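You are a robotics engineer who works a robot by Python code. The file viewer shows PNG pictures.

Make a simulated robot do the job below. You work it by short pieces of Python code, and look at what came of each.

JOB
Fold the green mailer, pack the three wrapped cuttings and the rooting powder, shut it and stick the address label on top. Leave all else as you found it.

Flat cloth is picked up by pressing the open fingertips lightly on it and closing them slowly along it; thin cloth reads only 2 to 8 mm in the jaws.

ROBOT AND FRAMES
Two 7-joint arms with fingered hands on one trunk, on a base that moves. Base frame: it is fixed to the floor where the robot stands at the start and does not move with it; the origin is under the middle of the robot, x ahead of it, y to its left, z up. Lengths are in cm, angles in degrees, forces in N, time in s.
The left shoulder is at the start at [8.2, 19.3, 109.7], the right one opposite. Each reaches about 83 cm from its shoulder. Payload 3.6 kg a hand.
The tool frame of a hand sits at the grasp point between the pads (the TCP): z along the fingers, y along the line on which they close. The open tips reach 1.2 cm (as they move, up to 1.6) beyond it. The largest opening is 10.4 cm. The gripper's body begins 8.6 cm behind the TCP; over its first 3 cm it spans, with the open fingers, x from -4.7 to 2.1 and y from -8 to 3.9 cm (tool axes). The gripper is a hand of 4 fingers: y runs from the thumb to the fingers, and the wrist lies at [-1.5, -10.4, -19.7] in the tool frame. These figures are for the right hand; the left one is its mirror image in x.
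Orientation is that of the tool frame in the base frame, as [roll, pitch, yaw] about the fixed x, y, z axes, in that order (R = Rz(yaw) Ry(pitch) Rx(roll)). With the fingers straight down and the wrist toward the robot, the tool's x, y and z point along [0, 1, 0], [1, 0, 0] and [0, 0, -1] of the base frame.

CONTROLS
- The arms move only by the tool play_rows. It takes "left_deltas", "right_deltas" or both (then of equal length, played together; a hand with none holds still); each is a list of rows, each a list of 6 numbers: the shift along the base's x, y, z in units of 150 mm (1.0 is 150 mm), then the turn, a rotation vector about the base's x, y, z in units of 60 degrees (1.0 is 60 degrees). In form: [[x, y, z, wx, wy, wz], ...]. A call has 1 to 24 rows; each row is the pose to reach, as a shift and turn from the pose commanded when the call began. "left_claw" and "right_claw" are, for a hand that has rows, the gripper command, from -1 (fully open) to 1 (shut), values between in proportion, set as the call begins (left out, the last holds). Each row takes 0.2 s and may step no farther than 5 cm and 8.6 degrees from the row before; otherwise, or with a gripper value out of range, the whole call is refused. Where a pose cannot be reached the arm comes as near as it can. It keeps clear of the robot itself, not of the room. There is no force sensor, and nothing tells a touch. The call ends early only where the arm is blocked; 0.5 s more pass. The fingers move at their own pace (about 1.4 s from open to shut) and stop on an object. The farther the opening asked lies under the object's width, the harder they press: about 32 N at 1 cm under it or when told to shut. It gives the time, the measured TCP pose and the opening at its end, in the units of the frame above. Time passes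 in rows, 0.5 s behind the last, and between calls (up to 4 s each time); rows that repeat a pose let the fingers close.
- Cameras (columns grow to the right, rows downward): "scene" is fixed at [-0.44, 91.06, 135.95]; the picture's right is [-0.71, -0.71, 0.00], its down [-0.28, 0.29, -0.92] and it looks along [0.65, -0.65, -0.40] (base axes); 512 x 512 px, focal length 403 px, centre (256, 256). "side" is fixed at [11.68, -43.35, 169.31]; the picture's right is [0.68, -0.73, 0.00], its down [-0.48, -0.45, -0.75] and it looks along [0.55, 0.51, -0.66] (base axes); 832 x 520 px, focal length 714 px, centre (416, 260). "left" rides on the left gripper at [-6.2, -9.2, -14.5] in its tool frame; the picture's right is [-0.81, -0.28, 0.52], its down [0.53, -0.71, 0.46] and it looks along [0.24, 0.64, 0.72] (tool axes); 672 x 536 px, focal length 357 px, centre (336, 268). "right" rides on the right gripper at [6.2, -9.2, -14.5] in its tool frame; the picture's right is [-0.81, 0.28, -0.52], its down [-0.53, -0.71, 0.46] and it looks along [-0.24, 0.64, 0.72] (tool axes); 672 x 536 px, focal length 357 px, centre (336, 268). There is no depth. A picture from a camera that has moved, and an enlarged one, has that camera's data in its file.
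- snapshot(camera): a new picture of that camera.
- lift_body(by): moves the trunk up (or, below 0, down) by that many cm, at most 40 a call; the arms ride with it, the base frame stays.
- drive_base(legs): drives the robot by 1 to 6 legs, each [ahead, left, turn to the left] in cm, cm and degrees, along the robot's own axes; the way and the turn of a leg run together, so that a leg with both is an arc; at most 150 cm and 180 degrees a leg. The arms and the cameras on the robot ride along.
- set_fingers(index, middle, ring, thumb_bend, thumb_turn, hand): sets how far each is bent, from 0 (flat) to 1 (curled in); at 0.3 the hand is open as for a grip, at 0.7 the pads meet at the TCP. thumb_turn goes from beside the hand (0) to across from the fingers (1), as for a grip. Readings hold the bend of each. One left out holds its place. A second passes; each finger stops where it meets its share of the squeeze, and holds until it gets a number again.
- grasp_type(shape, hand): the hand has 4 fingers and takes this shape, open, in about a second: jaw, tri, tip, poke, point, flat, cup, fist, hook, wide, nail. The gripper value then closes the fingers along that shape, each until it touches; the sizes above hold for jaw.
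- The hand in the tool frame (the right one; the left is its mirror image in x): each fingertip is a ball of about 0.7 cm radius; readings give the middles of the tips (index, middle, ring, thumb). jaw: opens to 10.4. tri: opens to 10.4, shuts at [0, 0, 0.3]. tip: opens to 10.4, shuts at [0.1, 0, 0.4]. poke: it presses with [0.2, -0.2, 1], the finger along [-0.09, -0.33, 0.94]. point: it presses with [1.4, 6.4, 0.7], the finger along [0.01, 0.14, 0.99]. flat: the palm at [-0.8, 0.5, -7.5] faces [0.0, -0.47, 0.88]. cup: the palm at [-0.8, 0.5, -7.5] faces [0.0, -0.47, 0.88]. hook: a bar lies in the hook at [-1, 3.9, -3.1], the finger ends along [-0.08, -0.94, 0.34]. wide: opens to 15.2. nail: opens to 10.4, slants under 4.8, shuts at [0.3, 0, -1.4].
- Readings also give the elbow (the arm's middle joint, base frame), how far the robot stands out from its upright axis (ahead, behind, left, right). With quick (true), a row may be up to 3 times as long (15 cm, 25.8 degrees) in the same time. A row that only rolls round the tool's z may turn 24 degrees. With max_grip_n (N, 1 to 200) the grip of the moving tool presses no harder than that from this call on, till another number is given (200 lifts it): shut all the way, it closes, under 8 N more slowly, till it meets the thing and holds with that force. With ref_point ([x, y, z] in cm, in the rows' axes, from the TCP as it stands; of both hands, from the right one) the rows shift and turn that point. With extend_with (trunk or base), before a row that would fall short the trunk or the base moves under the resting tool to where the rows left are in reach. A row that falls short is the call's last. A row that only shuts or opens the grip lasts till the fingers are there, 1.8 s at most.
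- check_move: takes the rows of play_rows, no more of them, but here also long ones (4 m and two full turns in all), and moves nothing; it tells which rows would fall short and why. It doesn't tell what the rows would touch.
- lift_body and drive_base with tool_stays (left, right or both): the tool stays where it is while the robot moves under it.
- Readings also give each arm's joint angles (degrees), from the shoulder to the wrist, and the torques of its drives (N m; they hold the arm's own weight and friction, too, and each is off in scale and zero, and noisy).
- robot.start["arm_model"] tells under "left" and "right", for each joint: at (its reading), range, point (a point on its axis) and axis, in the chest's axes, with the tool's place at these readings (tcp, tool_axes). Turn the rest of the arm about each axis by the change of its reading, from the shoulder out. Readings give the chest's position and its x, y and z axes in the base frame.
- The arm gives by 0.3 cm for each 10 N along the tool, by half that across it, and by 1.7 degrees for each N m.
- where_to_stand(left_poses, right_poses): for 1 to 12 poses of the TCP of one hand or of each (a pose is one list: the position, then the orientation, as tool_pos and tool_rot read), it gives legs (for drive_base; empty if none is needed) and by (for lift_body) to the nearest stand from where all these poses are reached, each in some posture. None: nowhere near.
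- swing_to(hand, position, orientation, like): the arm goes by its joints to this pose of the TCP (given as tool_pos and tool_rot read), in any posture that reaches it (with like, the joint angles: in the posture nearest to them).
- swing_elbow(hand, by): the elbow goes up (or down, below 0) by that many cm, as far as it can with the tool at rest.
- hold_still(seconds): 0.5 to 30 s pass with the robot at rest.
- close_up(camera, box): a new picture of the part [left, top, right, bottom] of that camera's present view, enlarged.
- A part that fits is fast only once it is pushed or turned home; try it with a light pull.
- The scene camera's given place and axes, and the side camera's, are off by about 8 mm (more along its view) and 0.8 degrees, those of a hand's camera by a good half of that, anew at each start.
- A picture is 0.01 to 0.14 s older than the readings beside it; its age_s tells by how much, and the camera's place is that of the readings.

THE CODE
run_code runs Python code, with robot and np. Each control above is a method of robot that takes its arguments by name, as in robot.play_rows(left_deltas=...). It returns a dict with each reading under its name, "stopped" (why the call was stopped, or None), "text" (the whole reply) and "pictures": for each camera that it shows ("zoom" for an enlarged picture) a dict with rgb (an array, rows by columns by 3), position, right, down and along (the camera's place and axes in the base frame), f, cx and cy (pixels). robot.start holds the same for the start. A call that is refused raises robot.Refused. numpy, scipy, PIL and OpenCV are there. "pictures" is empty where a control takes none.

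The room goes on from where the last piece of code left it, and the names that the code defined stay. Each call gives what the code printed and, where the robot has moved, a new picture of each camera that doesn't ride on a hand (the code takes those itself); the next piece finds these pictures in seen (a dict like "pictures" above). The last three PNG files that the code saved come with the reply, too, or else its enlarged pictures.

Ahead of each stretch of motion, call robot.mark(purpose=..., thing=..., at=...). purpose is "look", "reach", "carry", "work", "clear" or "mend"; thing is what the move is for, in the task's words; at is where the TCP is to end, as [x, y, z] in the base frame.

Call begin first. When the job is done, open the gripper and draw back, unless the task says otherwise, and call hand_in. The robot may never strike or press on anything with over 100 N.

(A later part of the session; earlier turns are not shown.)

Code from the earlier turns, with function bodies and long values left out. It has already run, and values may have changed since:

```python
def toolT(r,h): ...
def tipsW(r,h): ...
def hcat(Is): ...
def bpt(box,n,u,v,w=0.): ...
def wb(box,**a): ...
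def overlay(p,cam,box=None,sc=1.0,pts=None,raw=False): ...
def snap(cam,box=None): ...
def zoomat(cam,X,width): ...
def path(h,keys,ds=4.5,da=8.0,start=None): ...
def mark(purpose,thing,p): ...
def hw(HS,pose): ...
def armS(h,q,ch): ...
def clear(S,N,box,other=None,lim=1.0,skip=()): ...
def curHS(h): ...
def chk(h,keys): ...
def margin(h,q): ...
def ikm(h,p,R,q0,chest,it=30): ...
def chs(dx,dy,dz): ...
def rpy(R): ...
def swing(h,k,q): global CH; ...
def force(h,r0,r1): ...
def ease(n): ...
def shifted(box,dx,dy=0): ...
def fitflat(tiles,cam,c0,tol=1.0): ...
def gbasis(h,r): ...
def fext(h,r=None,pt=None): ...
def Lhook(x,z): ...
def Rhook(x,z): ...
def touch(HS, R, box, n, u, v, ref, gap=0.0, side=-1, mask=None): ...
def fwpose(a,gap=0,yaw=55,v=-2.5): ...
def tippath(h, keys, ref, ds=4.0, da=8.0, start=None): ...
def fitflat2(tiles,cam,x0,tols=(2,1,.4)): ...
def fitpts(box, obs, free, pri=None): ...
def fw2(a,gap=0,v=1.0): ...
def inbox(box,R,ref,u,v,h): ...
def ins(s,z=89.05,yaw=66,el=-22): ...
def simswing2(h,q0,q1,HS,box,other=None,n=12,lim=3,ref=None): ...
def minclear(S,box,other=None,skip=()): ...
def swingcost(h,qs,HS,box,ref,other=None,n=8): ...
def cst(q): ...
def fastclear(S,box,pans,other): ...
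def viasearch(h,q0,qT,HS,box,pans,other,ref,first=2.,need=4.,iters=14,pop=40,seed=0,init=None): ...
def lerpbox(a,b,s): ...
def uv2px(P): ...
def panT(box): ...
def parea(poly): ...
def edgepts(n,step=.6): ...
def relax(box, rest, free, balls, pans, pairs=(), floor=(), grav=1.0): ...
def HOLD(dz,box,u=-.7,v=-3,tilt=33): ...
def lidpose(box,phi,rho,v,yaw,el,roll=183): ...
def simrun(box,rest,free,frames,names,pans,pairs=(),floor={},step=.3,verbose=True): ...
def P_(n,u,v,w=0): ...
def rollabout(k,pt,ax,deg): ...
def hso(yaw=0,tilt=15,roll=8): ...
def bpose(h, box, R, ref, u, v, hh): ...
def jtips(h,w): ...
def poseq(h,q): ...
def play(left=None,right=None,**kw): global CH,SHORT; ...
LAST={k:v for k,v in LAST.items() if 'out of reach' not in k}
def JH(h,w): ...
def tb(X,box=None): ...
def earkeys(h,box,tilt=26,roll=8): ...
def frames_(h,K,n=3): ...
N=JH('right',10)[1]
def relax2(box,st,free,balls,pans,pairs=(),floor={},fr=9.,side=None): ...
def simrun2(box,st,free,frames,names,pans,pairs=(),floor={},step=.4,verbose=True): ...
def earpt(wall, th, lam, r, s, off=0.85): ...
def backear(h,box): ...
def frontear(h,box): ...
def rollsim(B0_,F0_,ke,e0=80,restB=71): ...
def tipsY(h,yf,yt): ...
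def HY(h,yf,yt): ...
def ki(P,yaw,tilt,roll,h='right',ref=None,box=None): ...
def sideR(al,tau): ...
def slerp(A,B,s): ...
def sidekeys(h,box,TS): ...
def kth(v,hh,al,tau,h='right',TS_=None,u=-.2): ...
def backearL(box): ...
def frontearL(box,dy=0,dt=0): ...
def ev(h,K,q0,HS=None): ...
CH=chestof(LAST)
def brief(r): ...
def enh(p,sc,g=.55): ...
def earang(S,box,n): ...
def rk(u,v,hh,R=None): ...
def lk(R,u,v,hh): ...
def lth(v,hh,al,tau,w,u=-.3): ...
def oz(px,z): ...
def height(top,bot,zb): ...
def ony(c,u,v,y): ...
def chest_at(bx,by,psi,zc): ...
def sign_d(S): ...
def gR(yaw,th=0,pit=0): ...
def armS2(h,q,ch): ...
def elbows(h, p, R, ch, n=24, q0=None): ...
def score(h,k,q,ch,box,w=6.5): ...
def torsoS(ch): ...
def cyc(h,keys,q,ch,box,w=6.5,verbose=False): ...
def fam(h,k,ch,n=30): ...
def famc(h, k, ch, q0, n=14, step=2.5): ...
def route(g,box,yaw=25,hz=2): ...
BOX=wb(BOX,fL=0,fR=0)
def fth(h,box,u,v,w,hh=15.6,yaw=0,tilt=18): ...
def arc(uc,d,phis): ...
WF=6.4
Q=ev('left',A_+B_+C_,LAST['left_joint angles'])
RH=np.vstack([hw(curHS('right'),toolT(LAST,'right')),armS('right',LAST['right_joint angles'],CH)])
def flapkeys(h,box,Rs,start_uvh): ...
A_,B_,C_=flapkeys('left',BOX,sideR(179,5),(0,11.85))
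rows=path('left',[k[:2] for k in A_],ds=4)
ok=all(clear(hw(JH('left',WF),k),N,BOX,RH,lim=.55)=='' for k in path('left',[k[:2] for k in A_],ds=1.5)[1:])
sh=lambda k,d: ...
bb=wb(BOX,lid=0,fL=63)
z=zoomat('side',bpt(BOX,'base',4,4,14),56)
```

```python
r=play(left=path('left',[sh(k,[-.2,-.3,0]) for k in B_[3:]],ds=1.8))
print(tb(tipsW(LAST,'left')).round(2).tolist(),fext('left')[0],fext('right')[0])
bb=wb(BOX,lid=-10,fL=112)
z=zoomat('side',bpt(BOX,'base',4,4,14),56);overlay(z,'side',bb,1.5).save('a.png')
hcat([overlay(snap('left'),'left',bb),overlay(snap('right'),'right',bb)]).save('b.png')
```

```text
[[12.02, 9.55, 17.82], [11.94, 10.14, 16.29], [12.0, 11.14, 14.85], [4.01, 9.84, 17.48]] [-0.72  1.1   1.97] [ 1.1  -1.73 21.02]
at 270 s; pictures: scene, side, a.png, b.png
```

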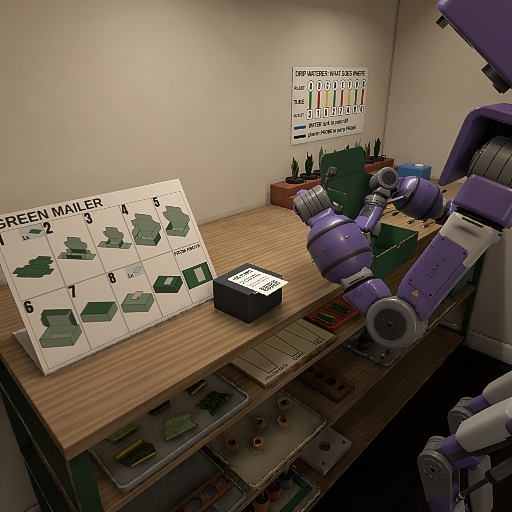

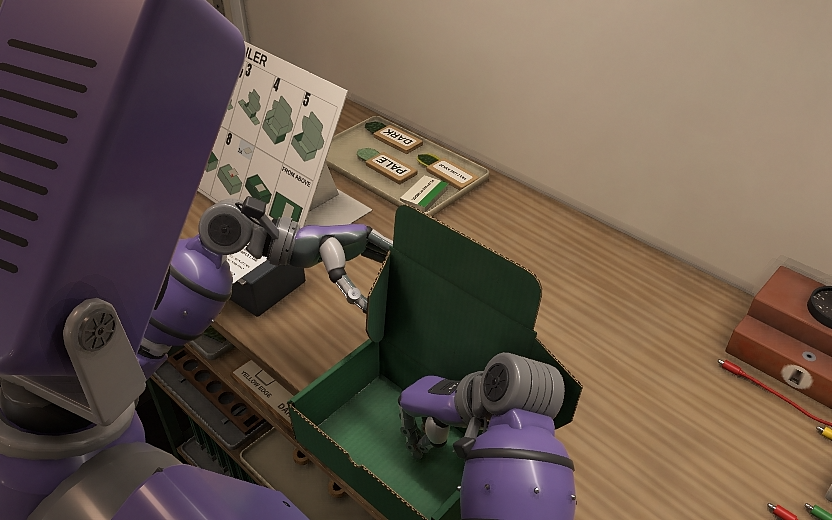

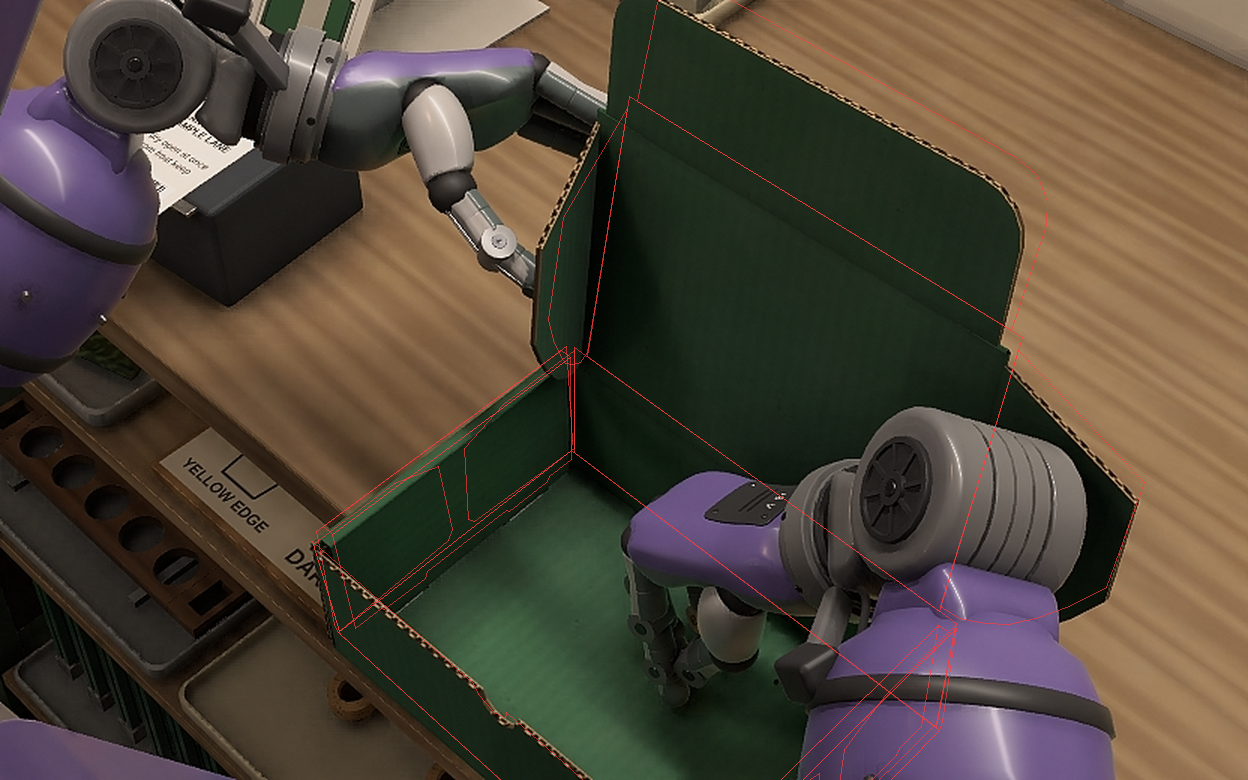

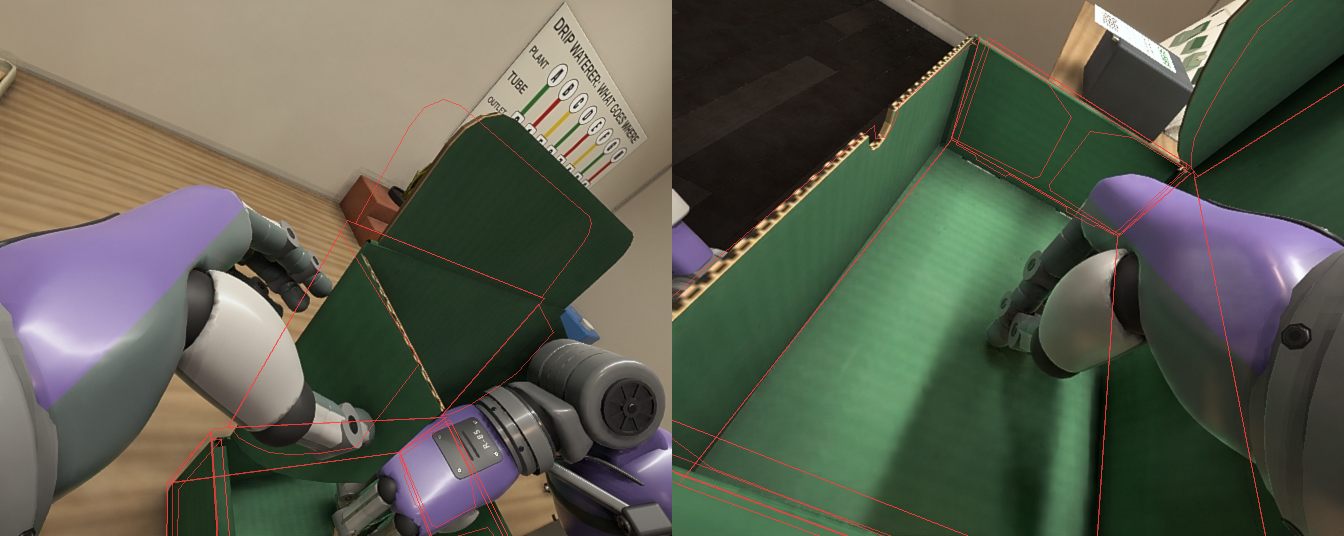

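```python
r=play(left=path('left',[(*sh(C_[0],[-.1,-.45,0]),3),(*sh(C_[0],[-.1,-.45,0]),2)]),left_claw=1-2*1.35/10.4)
print(tb(tipsW(LAST,'left')).round(2).tolist(),fext('left')[0],fext('right')[0],LAST['left_grip_width'])
bb=wb(BOX,lid=-4,fL=164)
z=zoomat('side',bpt(BOX,'base',6,6,15),36);overlay(z,'side',bb,1.5).save('a.png')
hcat([overlay(snap('left'),'left',bb),overlay(snap('right'),'right',bb)]).save('b.png')
```

```text
[[10.53, 6.03, 17.53], [10.65, 6.69, 15.93], [10.25, 7.52, 14.49], [6.34, 6.36, 17.05]] [-0.31 -0.03  1.9 ] [ 0.93 -1.35 20.88] 2.96
at 273 s; pictures: scene, side, a.png, b.png
```

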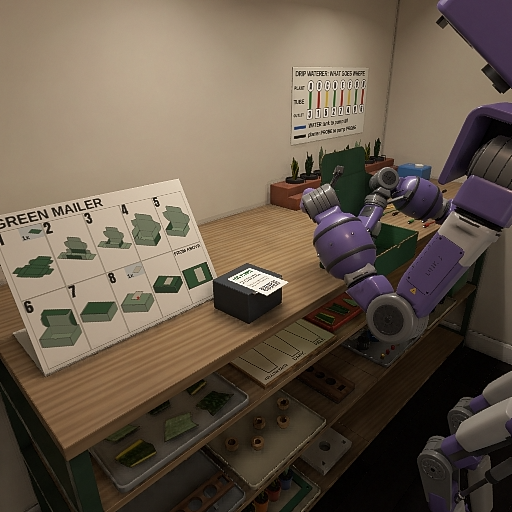

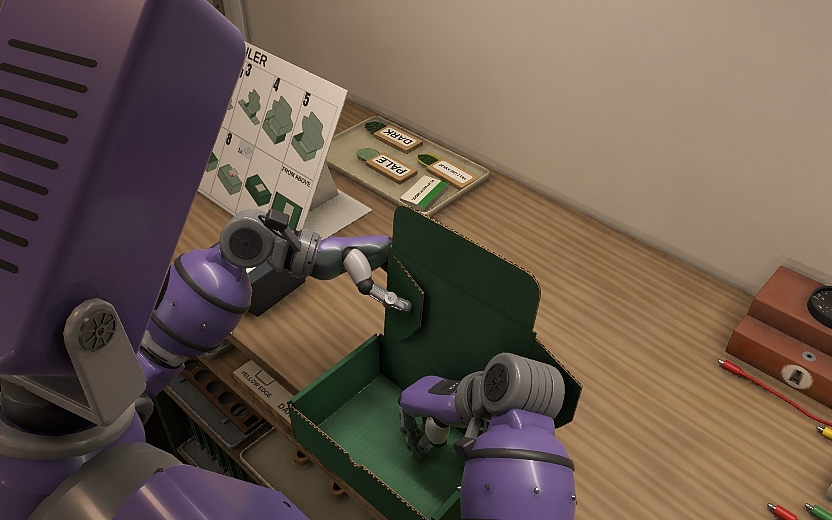

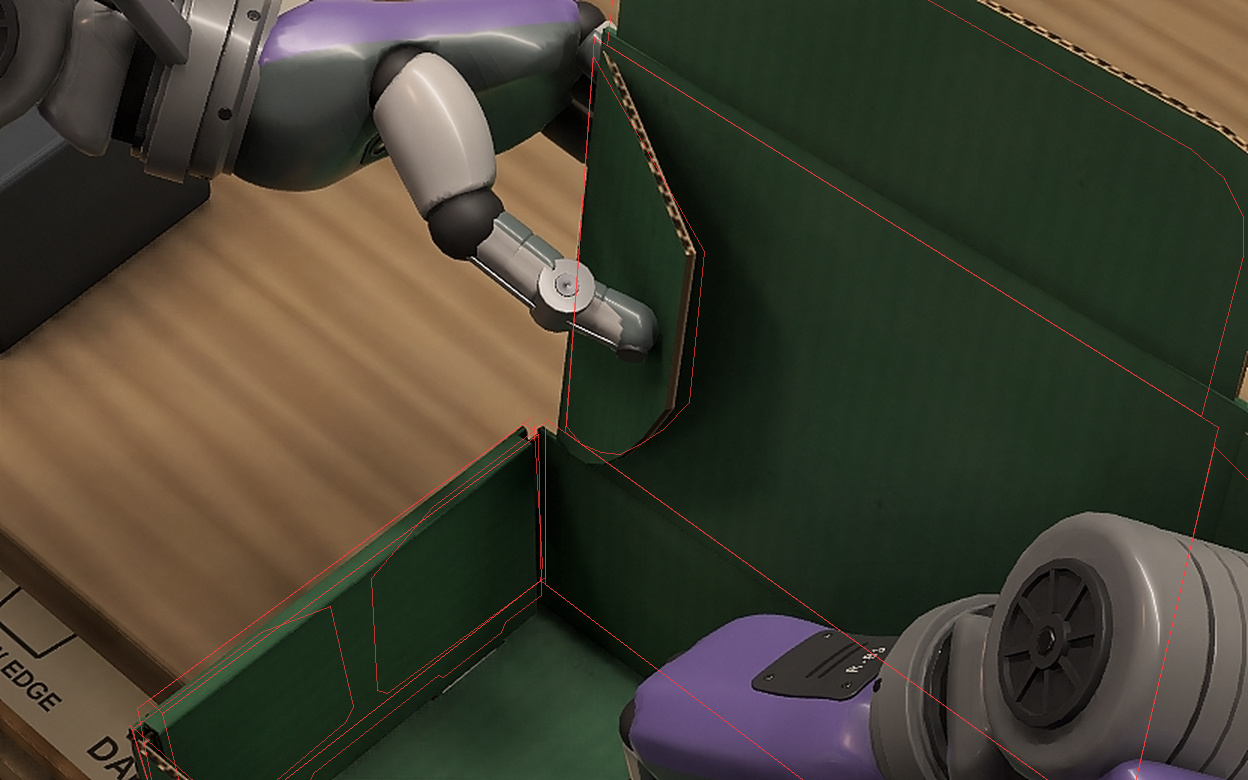

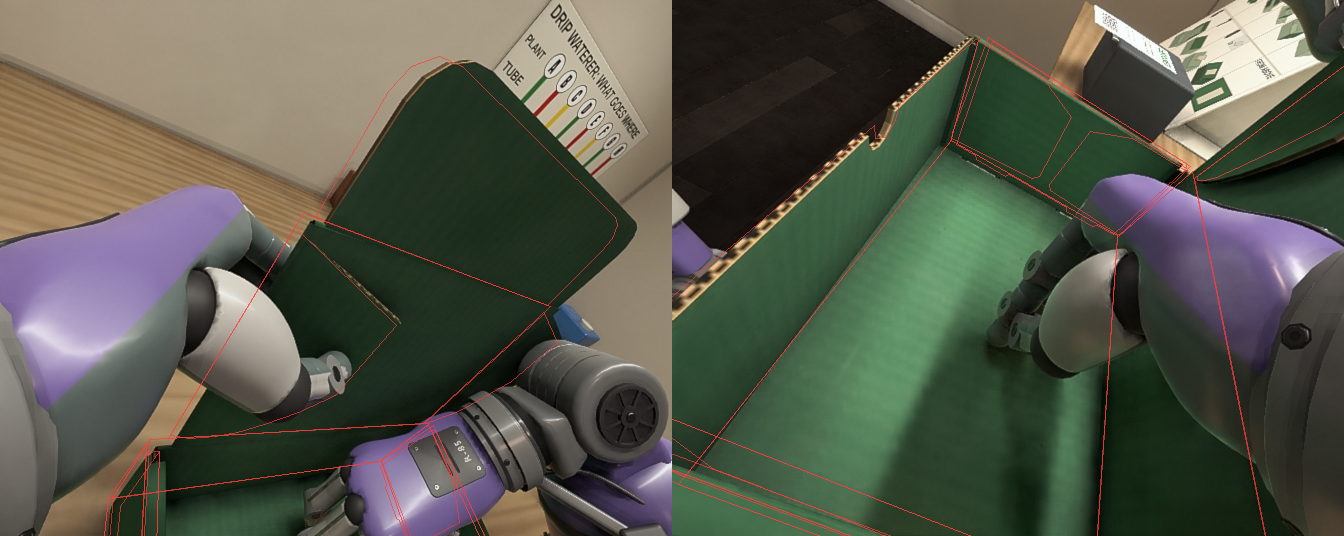

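```python
z=zoomat('side',bpt(BOX,'base',6,6,15),36);pl=snap('left');pr=snap('right')
overlay(z,'side',bb,1.5).save('a.png')
hcat([overlay(pl,'left',bb,1.3),enh(pr,1.3,.7)]).save('b.png')
```

```text
at 273 s; pictures: a.png, b.png
```

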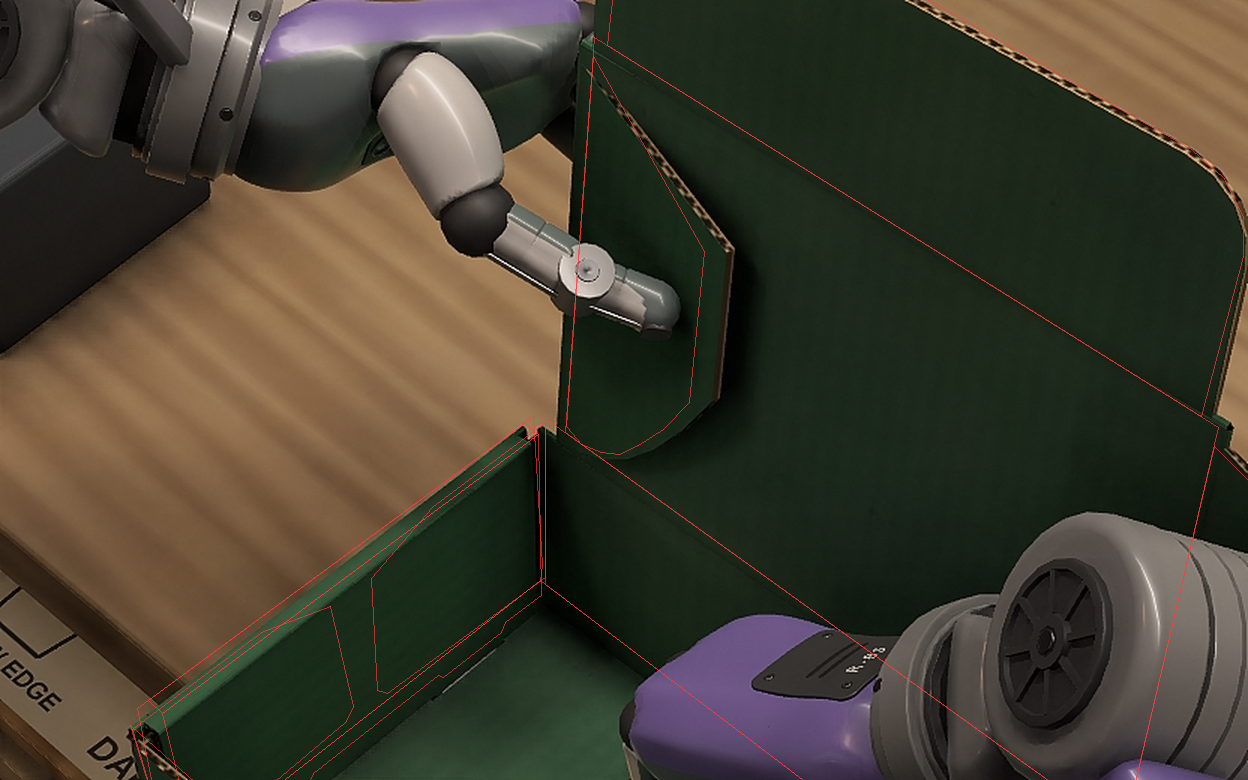

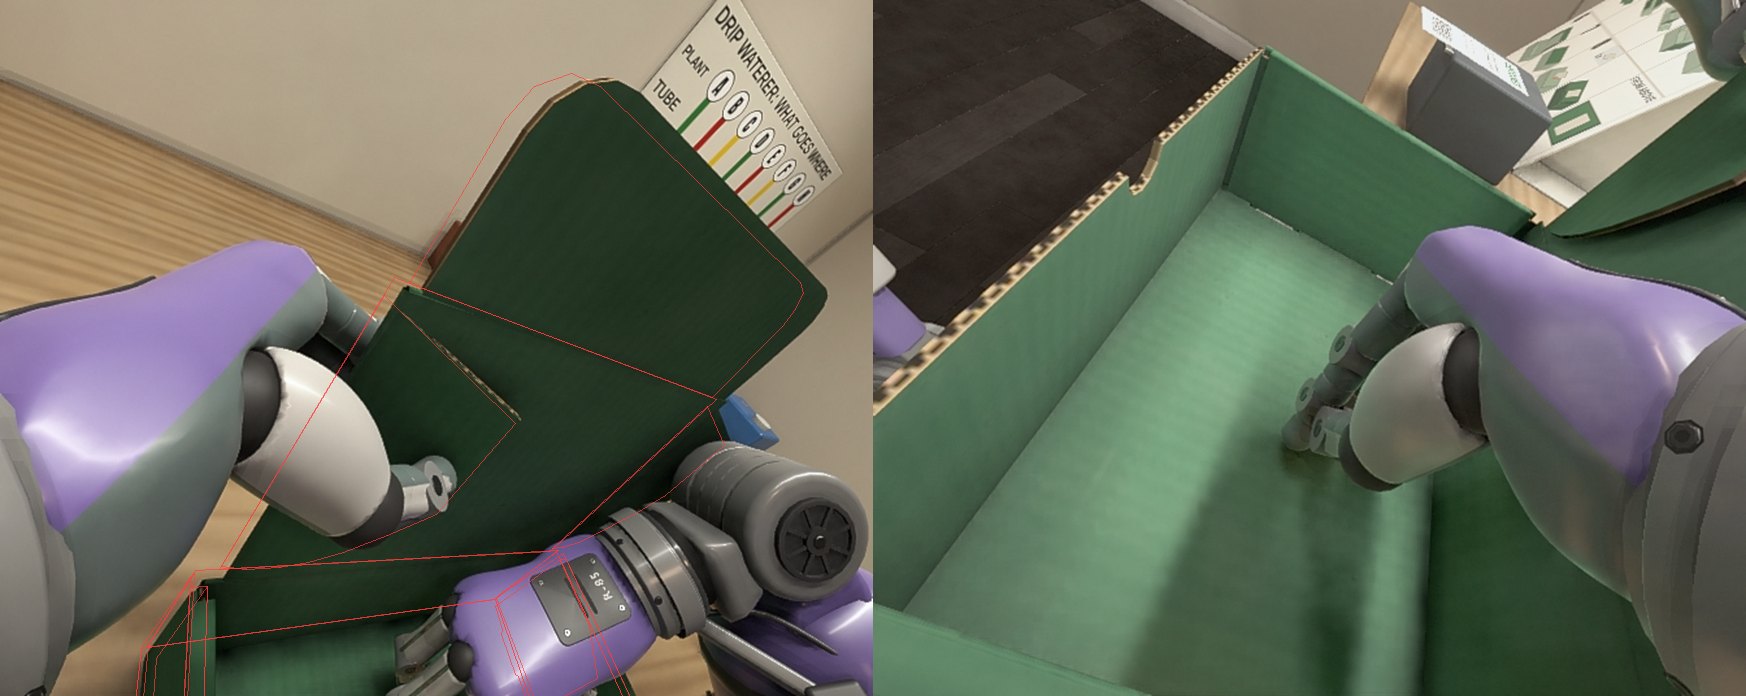

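```python
Rf=hso(0,22,0)
KL=[lk(Rf,8.1,9.6,17.3),lk(Rf,7.8,14.6,17.4)]
mark('clear','left side flap of the lid',KL[-1][0])
r=play(left=path('left',KL,ds=2.0),left_claw=1-2*6.0/10.4)
print(tb(tipsW(LAST,'left')).round(2).tolist(),fext('right')[0])
bb=wb(BOX,lid=-4,fL=99)
z=zoomat('side',bpt(BOX,'base',4,2,14),56);pl=snap('left');pr=snap('right')
overlay(z,'side',bb,1.5).save('a.png')
hcat([overlay(pl,'left',bb,1.2),overlay(pr,'right',bb,1.2)]).save('b.png')
```

```text
[[11.54, 14.09, 17.73], [11.54, 14.8, 16.26], [11.52, 15.68, 14.74], [3.99, 14.41, 17.32]] [ 1.11 -1.35 20.72]
at 274 s; pictures: scene, side, a.png, b.png
```

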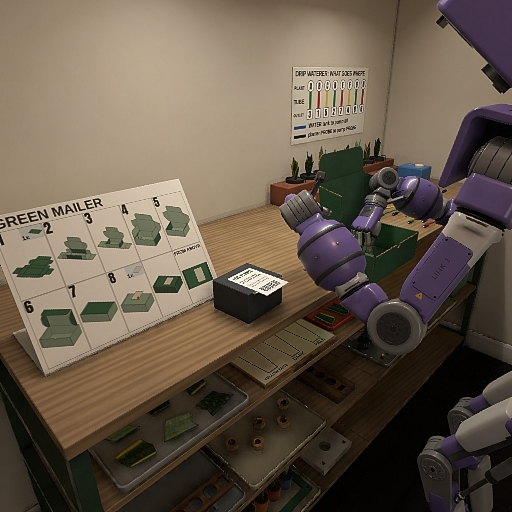

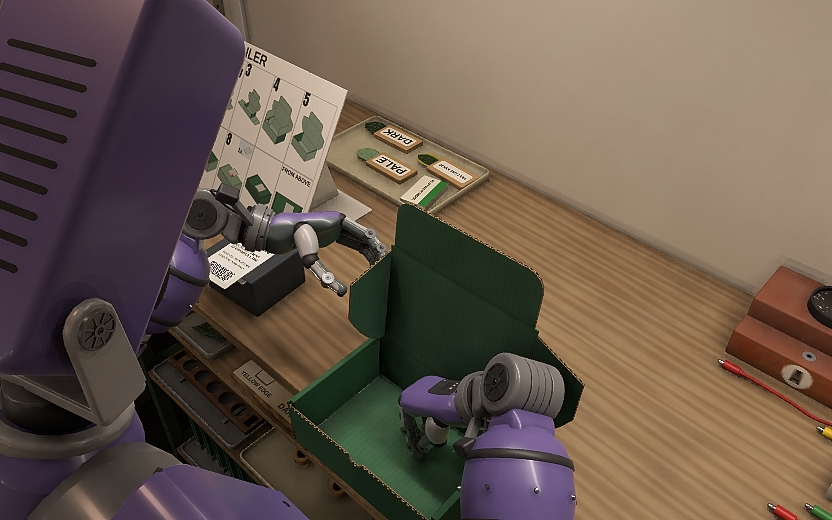

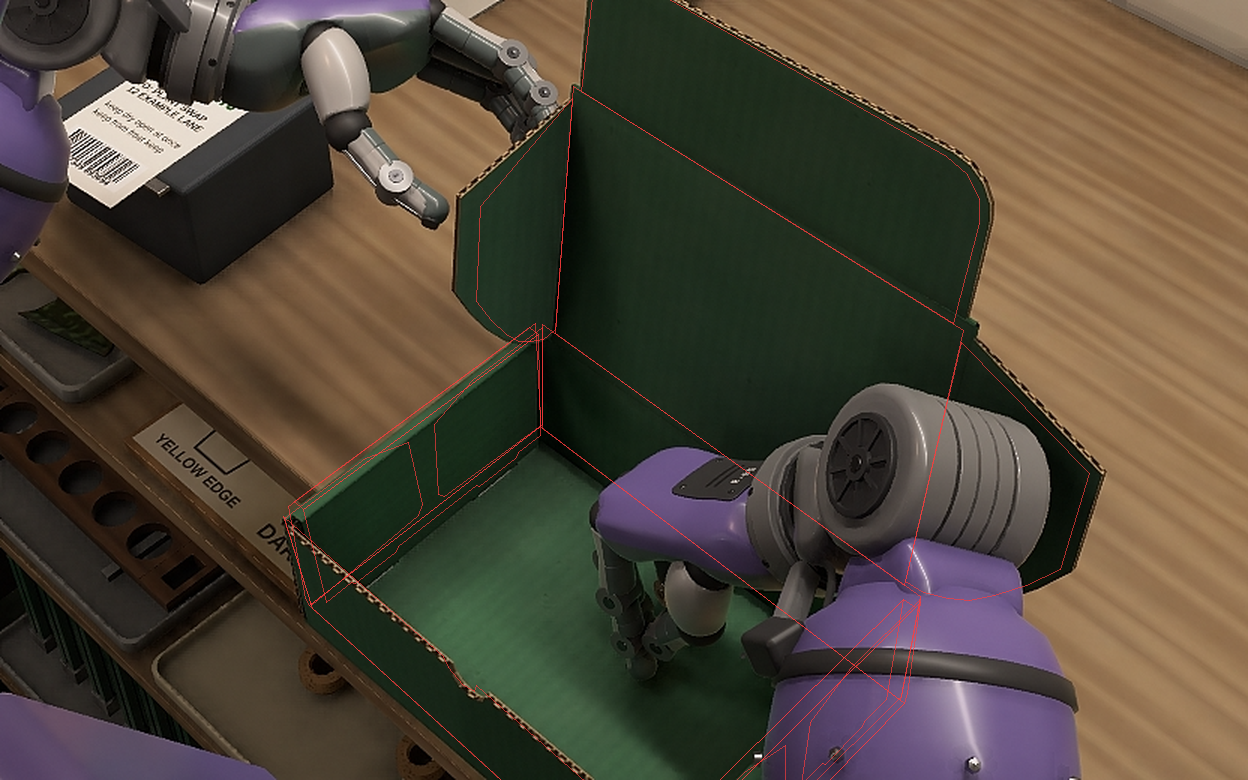

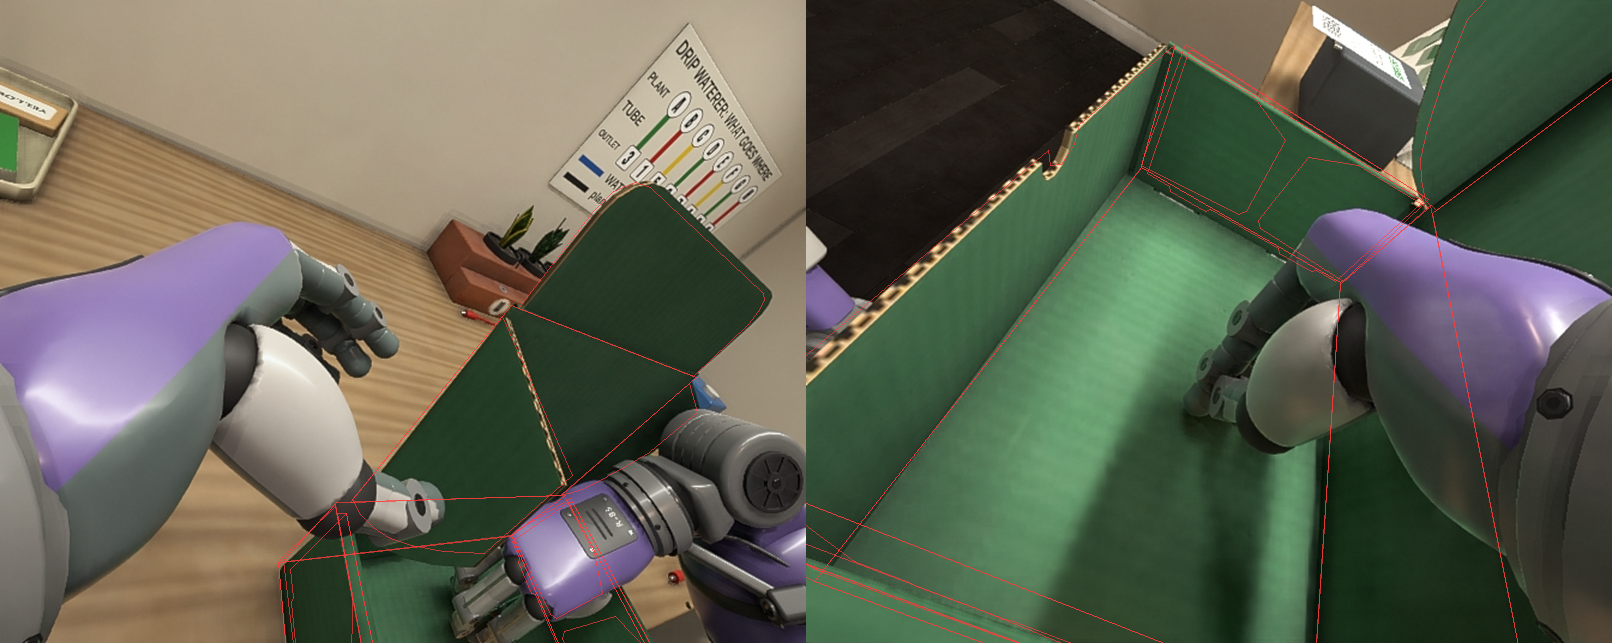

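```python
S_=lambda x,y:np.array([x,y])/1.5;L_=lambda x,y:np.array([x,y])/1.2
obs=[(z,'side','fL',(27.88,17.85),S_(457,197)),(z,'side','fL',(22.27,17.85),S_(455,290)),(z,'side','lid',(30.84,11.11),S_(577,87)),(z,'side','lid',(30.84,-11.11),S_(977,325)),
(z,'side','fR',(27.88,-17.85),S_(1105,472)),(z,'side','fR',(22.27,-17.85),S_(1076,570)),(z,'side','F',(-15.6,12.04),S_(288,518)),(z,'side','F',(-14.54,0),S_(470,695)),
(pl,'left','fL',(27.88,17.85),L_(565,486)),(pl,'left','fL',(30.19,11.11),L_(508,318)),(pr,'right','F',(-15.6,12.04),L_(1167-806,45)),(pr,'right','F',(-14.54,0),L_(1050-806,178))]
b=fitpts(bb,obs,['x','y','yaw','lid','fL','fR','F','B'])
overlay(z,'side',b,1.5).save('a.png')
hcat([overlay(pl,'left',b,1.2),overlay(pr,'right',b,1.2)]).save('b.png')
```

```text
{'x': np.float64(50.16), 'y': np.float64(-4.79), 'yaw': np.float64(0.6), 'lid': np.float64(-4.9), 'fL': np.float64(85.73), 'fR': np.float64(-1.64), 'F': np.float64(88.07), 'B': np.float64(86.76)} res [ 0.12 -0.06 -0.    0.09 -0.03  0.21 -0.12  0.22 -0.05 -0.09 -0.13 -0.09  0.07  0.38  0.12 -0.09 -0.14 -0.22 -0.03  0.12  0.07 -0.01  0.08 -0.17]
at 274 s; pictures: a.png, b.png
```

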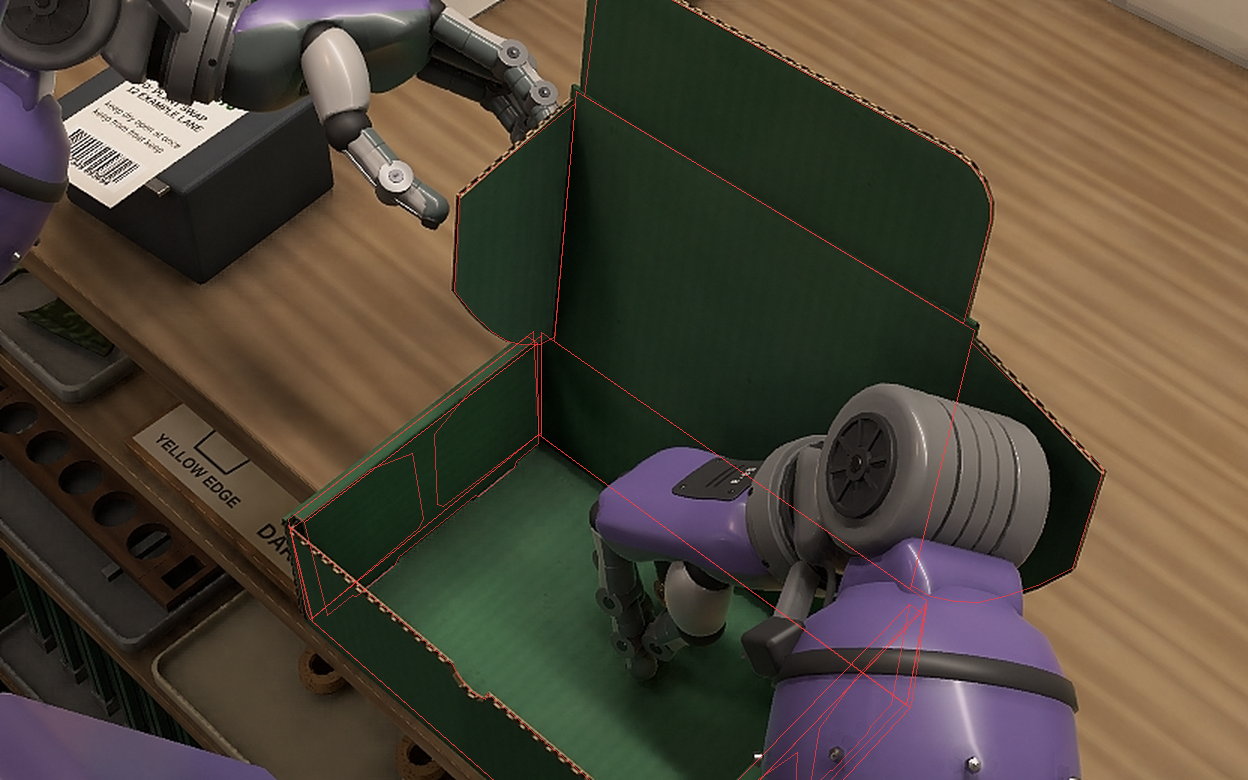

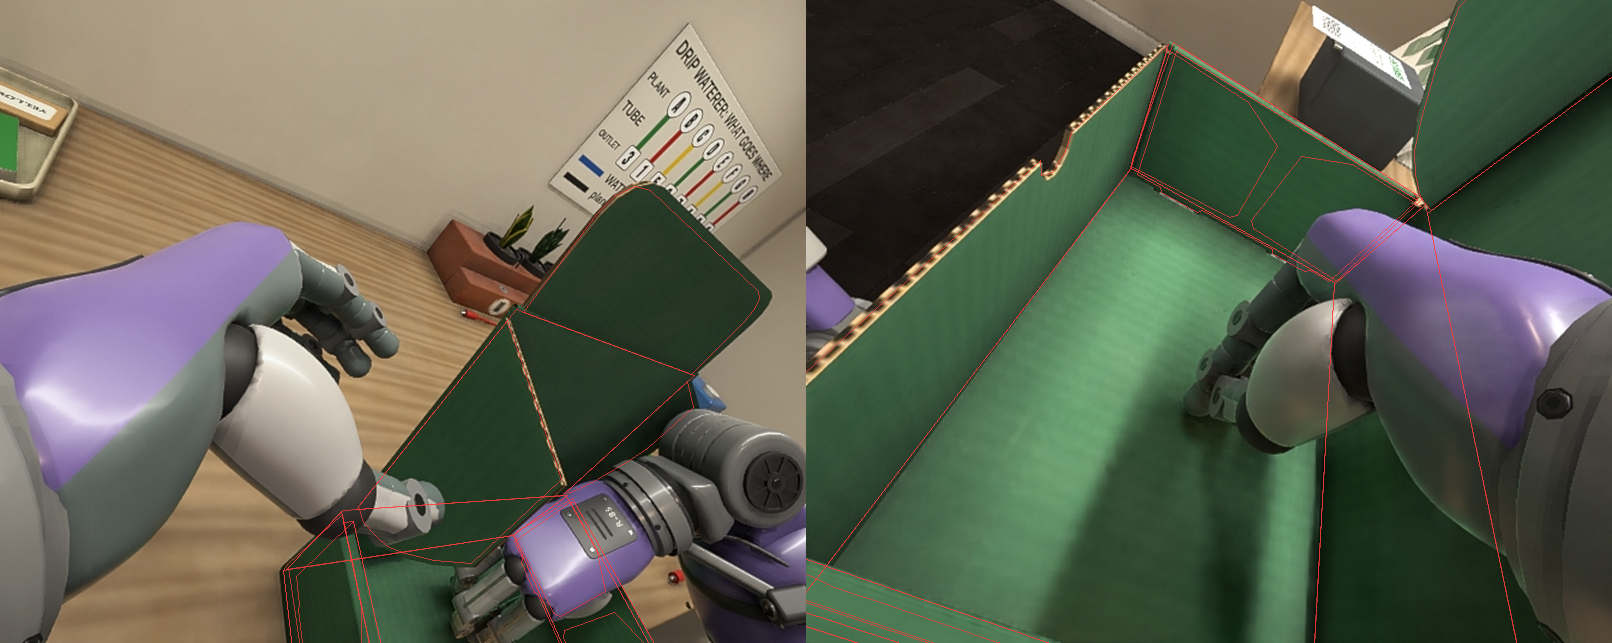

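```python
BOX=wb(b,F=87.5);BOX['c']=np.array([50.2,-4.7]);BOX['yaw']=.5
H0=JH('left',0)
for u0,tau in[(0,8),(0,10),(.5,10),(.5,12),(1,12)]:
    k=lk(sideR(177,tau),u0,2.5,1.3);q,e,P=ikm('left',*k,[47,25,-30,113,64,-85,-44],CH)
    print(u0,tau,clear(np.vstack([hw(H0,k),armS('left',q,CH)]),N,BOX,lim=3.5,skip=('table','base')),tb(k[0]+jtips('left',0)@k[1].T)[:,[0,2]].round(2).tolist())
```

```text
0 8 fL:-0.20(wrist) sL:3.50(wrist) [[-0.54, 0.86], [1.14, 1.09], [2.67, 1.74], [0.04, 0.99]]
0 10 fL:0.35(wrist) sL:3.48(wrist) [[-0.52, 0.84], [1.15, 1.13], [2.65, 1.83], [0.05, 0.99]]
0.5 10 fL:-0.14(wrist) sL:3.48(wrist) [[-0.02, 0.84], [1.65, 1.13], [3.15, 1.83], [0.55, 0.99]]
0.5 12 fL:0.41(wrist) sL:3.44(wrist) iL:3.50(wrist) [[-0.0, 0.82], [1.66, 1.17], [3.14, 1.93], [0.56, 0.99]]
1 12 fL:-0.09(wrist) sL:3.44(wrist) iL:3.50(wrist) [[0.5, 0.82], [2.16, 1.17], [3.64, 1.93], [1.06, 0.99]]
at 274 s; pictures: none, as the robot has not moved
```

```python
Rh_=sideR(177,10)
KL=[lk(slerp(Rf,Rh_,.25),1.0,16.5,17.2),lk(slerp(Rf,Rh_,.7),-3.2,12.5,14.5),lk(Rh_,-2.2,6.0,11),lk(Rh_,-.8,3.0,5.0),lk(Rh_,.4,2.5,2.0),(*lk(Rh_,.4,2.5,.55),2)]
Rs_=sideR(177,3)
A_,B_,C_=flapkeys('right',BOX,Rs_,(0,11.85))
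rk2=lambda R,u,v,hh:bpose('right',BOX,R,[0,0,0],u,v,hh-.1)
KR=[rk2(sideR(177,-3),.6,-2.8,5),rk2(Rs_,-.2,-6,10.8),rk2(slerp(Rs_,Rf,.15),-.4,-12.5,12.5)]+[k[:2] for k in A_[1:]]
rl=path('left',KL,ds=4);rr=path('right',KR,ds=4);print(len(rl),len(rr))
ql=np.array(LAST['left_joint angles']);qr=np.array(LAST['right_joint angles'])
for i in range(max(len(rl),len(rr))):
    kl=rl[min(i,len(rl)-1)];kr=rr[min(i,len(rr)-1)]
    ql,e1,_=ikm('left',*kl,ql,CH);qr,e2,_=ikm('right',*kr,qr,CH)
    SL=np.vstack([hw(JH('left',6 if i<3 else 0),kl),armS('left',ql,CH)]);SR=np.vstack([hw(JH('right',min(WF,1.5*i+1.5)),kr),armS('right',qr,CH)])
    print(i,'L',clear(SL,N,BOX,SR,lim=1.3),'| R',clear(SR,N,BOX,lim=1.3),round(e1+e2,1))
print(ql.round(0),qr.round(0),chk('left',KL),chk('right',KR+B_+C_))
```

```text
21 23
0 L  | R  0.0
1 L  | R  0.0
2 L  | R  0.0
3 L  | R  0.0
4 L  | R  0.0
5 L  | R  0.0
6 L  | R  0.0
7 L  | R  0.0
8 L  | R  0.0
9 L fL:1.07(ring1) | R  0.0
10 L fL:1.12(ring1) | R  0.0
11 L fL:1.18(palm) | R  0.0
12 L  | R  0.0
13 L  | R  0.0
14 L  | R  0.0
15 L  | R  0.0
16 L  | R  0.0
17 L  | R  0.0
18 L table:0.84(idxT) base:0.64(idxT) fL:0.05(wrist) | R  0.0
19 L table:0.11(idxT) base:-0.09(idxT) fL:-0.05(wrist) | R  0.0
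20 L table:-0.61(idxT) base:-0.70(idxT) fL:-0.15(wrist) | R  0.0
21 L table:-0.61(idxT) base:-0.70(idxT) fL:-0.15(wrist) | R fR:1.17(thT) 0.0
22 L table:-0.61(idxT) base:-0.70(idxT) fL:-0.15(wrist) | R fR:0.25(th2) 0.0
[ 47.  26. -37. 117.  57. -80. -41.] [ 47.  31.   4.  95.  85. -70.  29.] every row is in reach every row is in reach
at 274 s; pictures: scene, side
```

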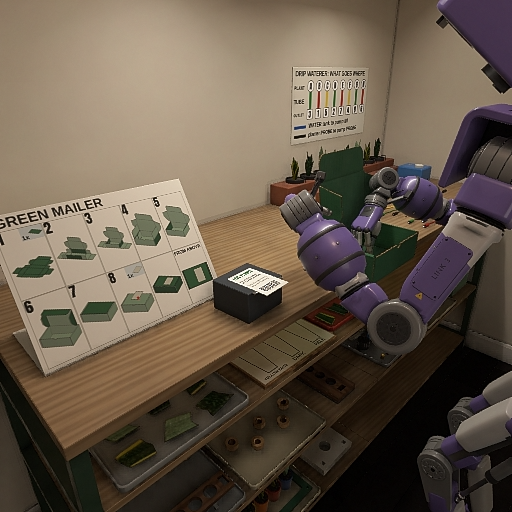

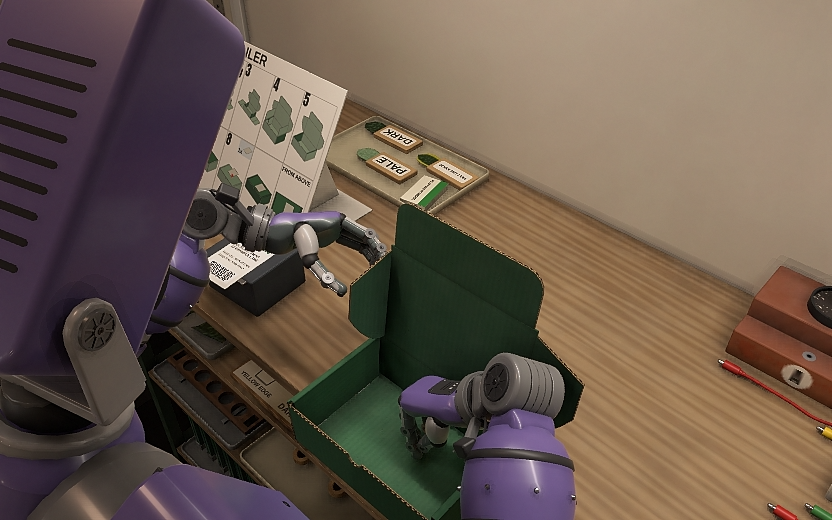

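```python
mark('reach','right side flap of the lid',KR[-1][0])
r=play(left=rl[:7],right=rr[:7],left_claw=1.0)
r=play(left=rl[7:],right=rr[7:],right_claw=1-2*WF/15.2)
print(tb(tipsW(LAST,'left')).round(2).tolist(),fext('left')[0]);print(tb(tipsW(LAST,'right')).round(2).tolist(),fext('right')[0],LAST['right_grip_width'])
z=zoomat('side',bpt(BOX,'base',4,-2,14),60);pl=snap('left');pr=snap('right')
overlay(z,'side',BOX,1.5).save('a.png')
hcat([overlay(pl,'left',BOX,1.0),overlay(pr,'right',BOX,1.0)]).save('b.png')
```

```text
[[-0.44, 2.24, 1.03], [1.27, 1.77, 1.23], [2.89, 1.88, 1.97], [0.16, 1.48, 1.63]] [-8.73 -1.21 25.13]
[[19.23, -16.42, 17.87], [19.17, -17.18, 16.35], [19.31, -18.17, 14.84], [11.32, -16.91, 17.42]] [0.24 1.58 3.05] 6.38
at 281 s; pictures: scene, side, a.png, b.png
```

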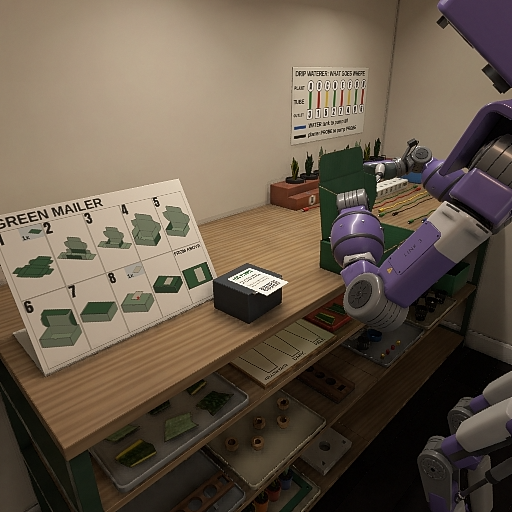

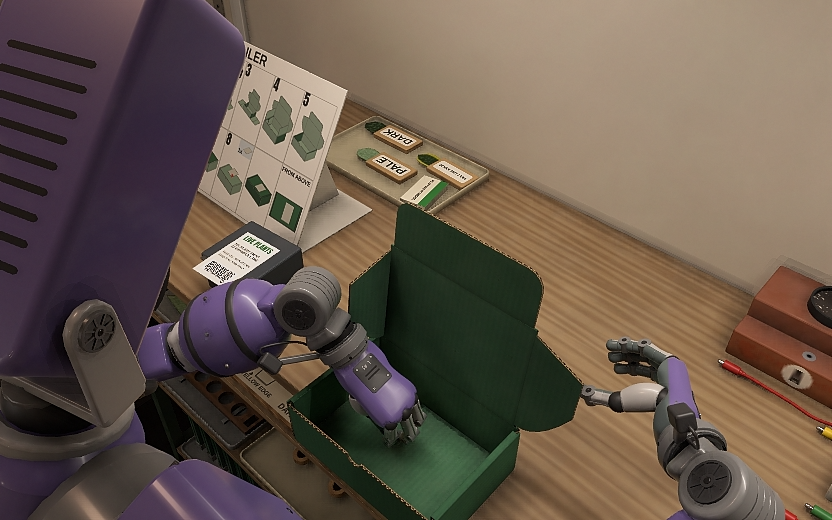

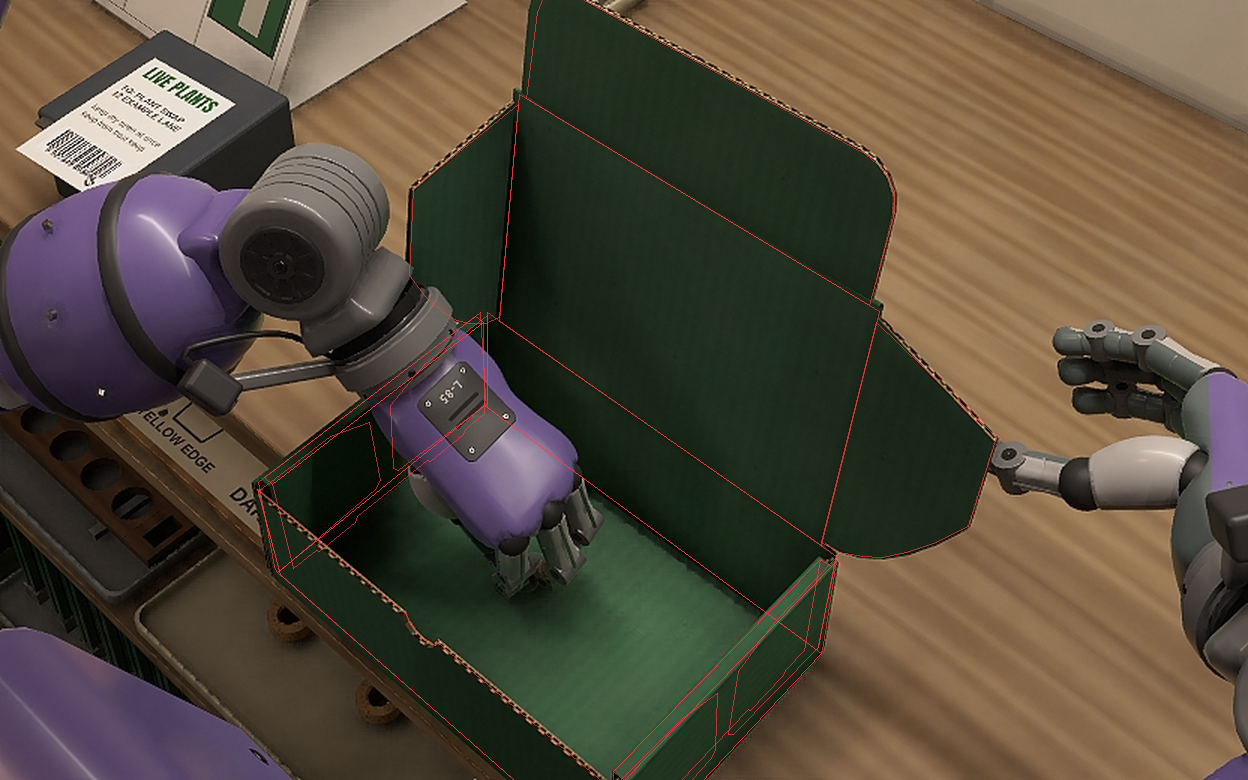

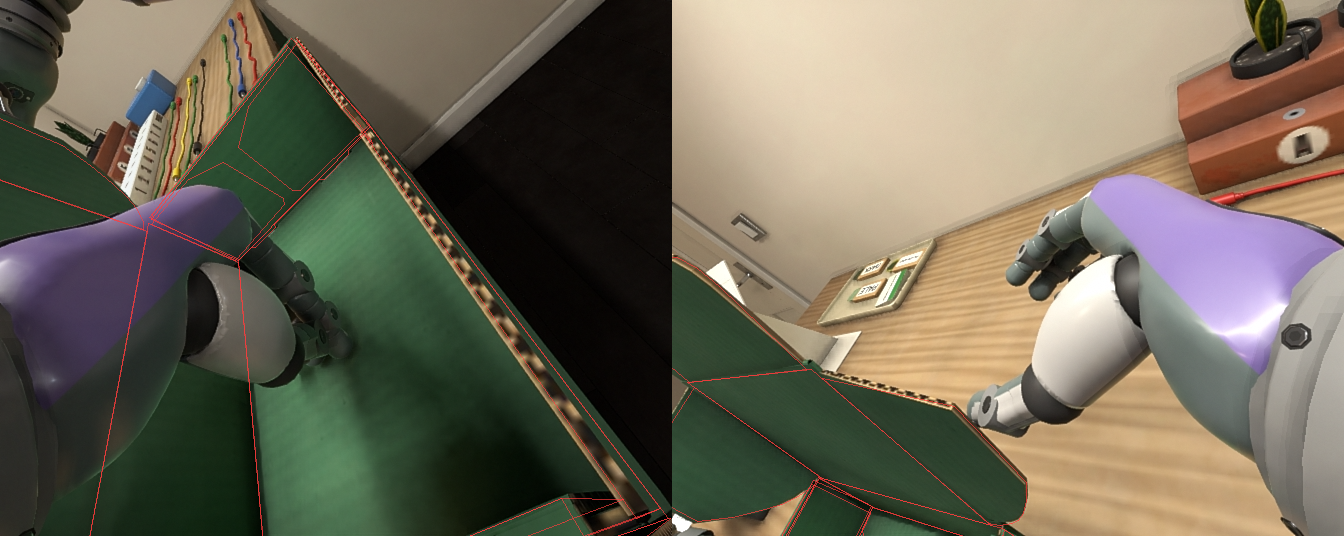

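```python
zr1=zoomat('right',(99,42,89),34)
mark('work','right side flap of the lid: fold in',C_[0][0])
r=play(right=path('right',[sh(k,[0,.45,0]) for k in B_[:3]],ds=1.8))
print(tb(tipsW(LAST,'right')).round(2).tolist(),fext('left')[0],fext('right')[0])
bb=wb(BOX,lid=1,fR=58)
z=zoomat('side',bpt(BOX,'base',4,-2,14),60);overlay(z,'side',bb,1.5).save('a.png')
hcat([overlay(snap('left'),'left',bb),overlay(snap('right'),'right',bb)]).save('b.png')
enh(zr1,1.8,.8).save('c.png')
```

```text
[[12.06, -13.91, 17.96], [12.0, -14.68, 16.44], [12.14, -15.66, 14.93], [3.93, -14.37, 17.4]] [-8.12 -2.51 23.03] [ 0.26 -1.66  3.18]
at 282 s; pictures: scene, side, a.png, b.png, c.png
```

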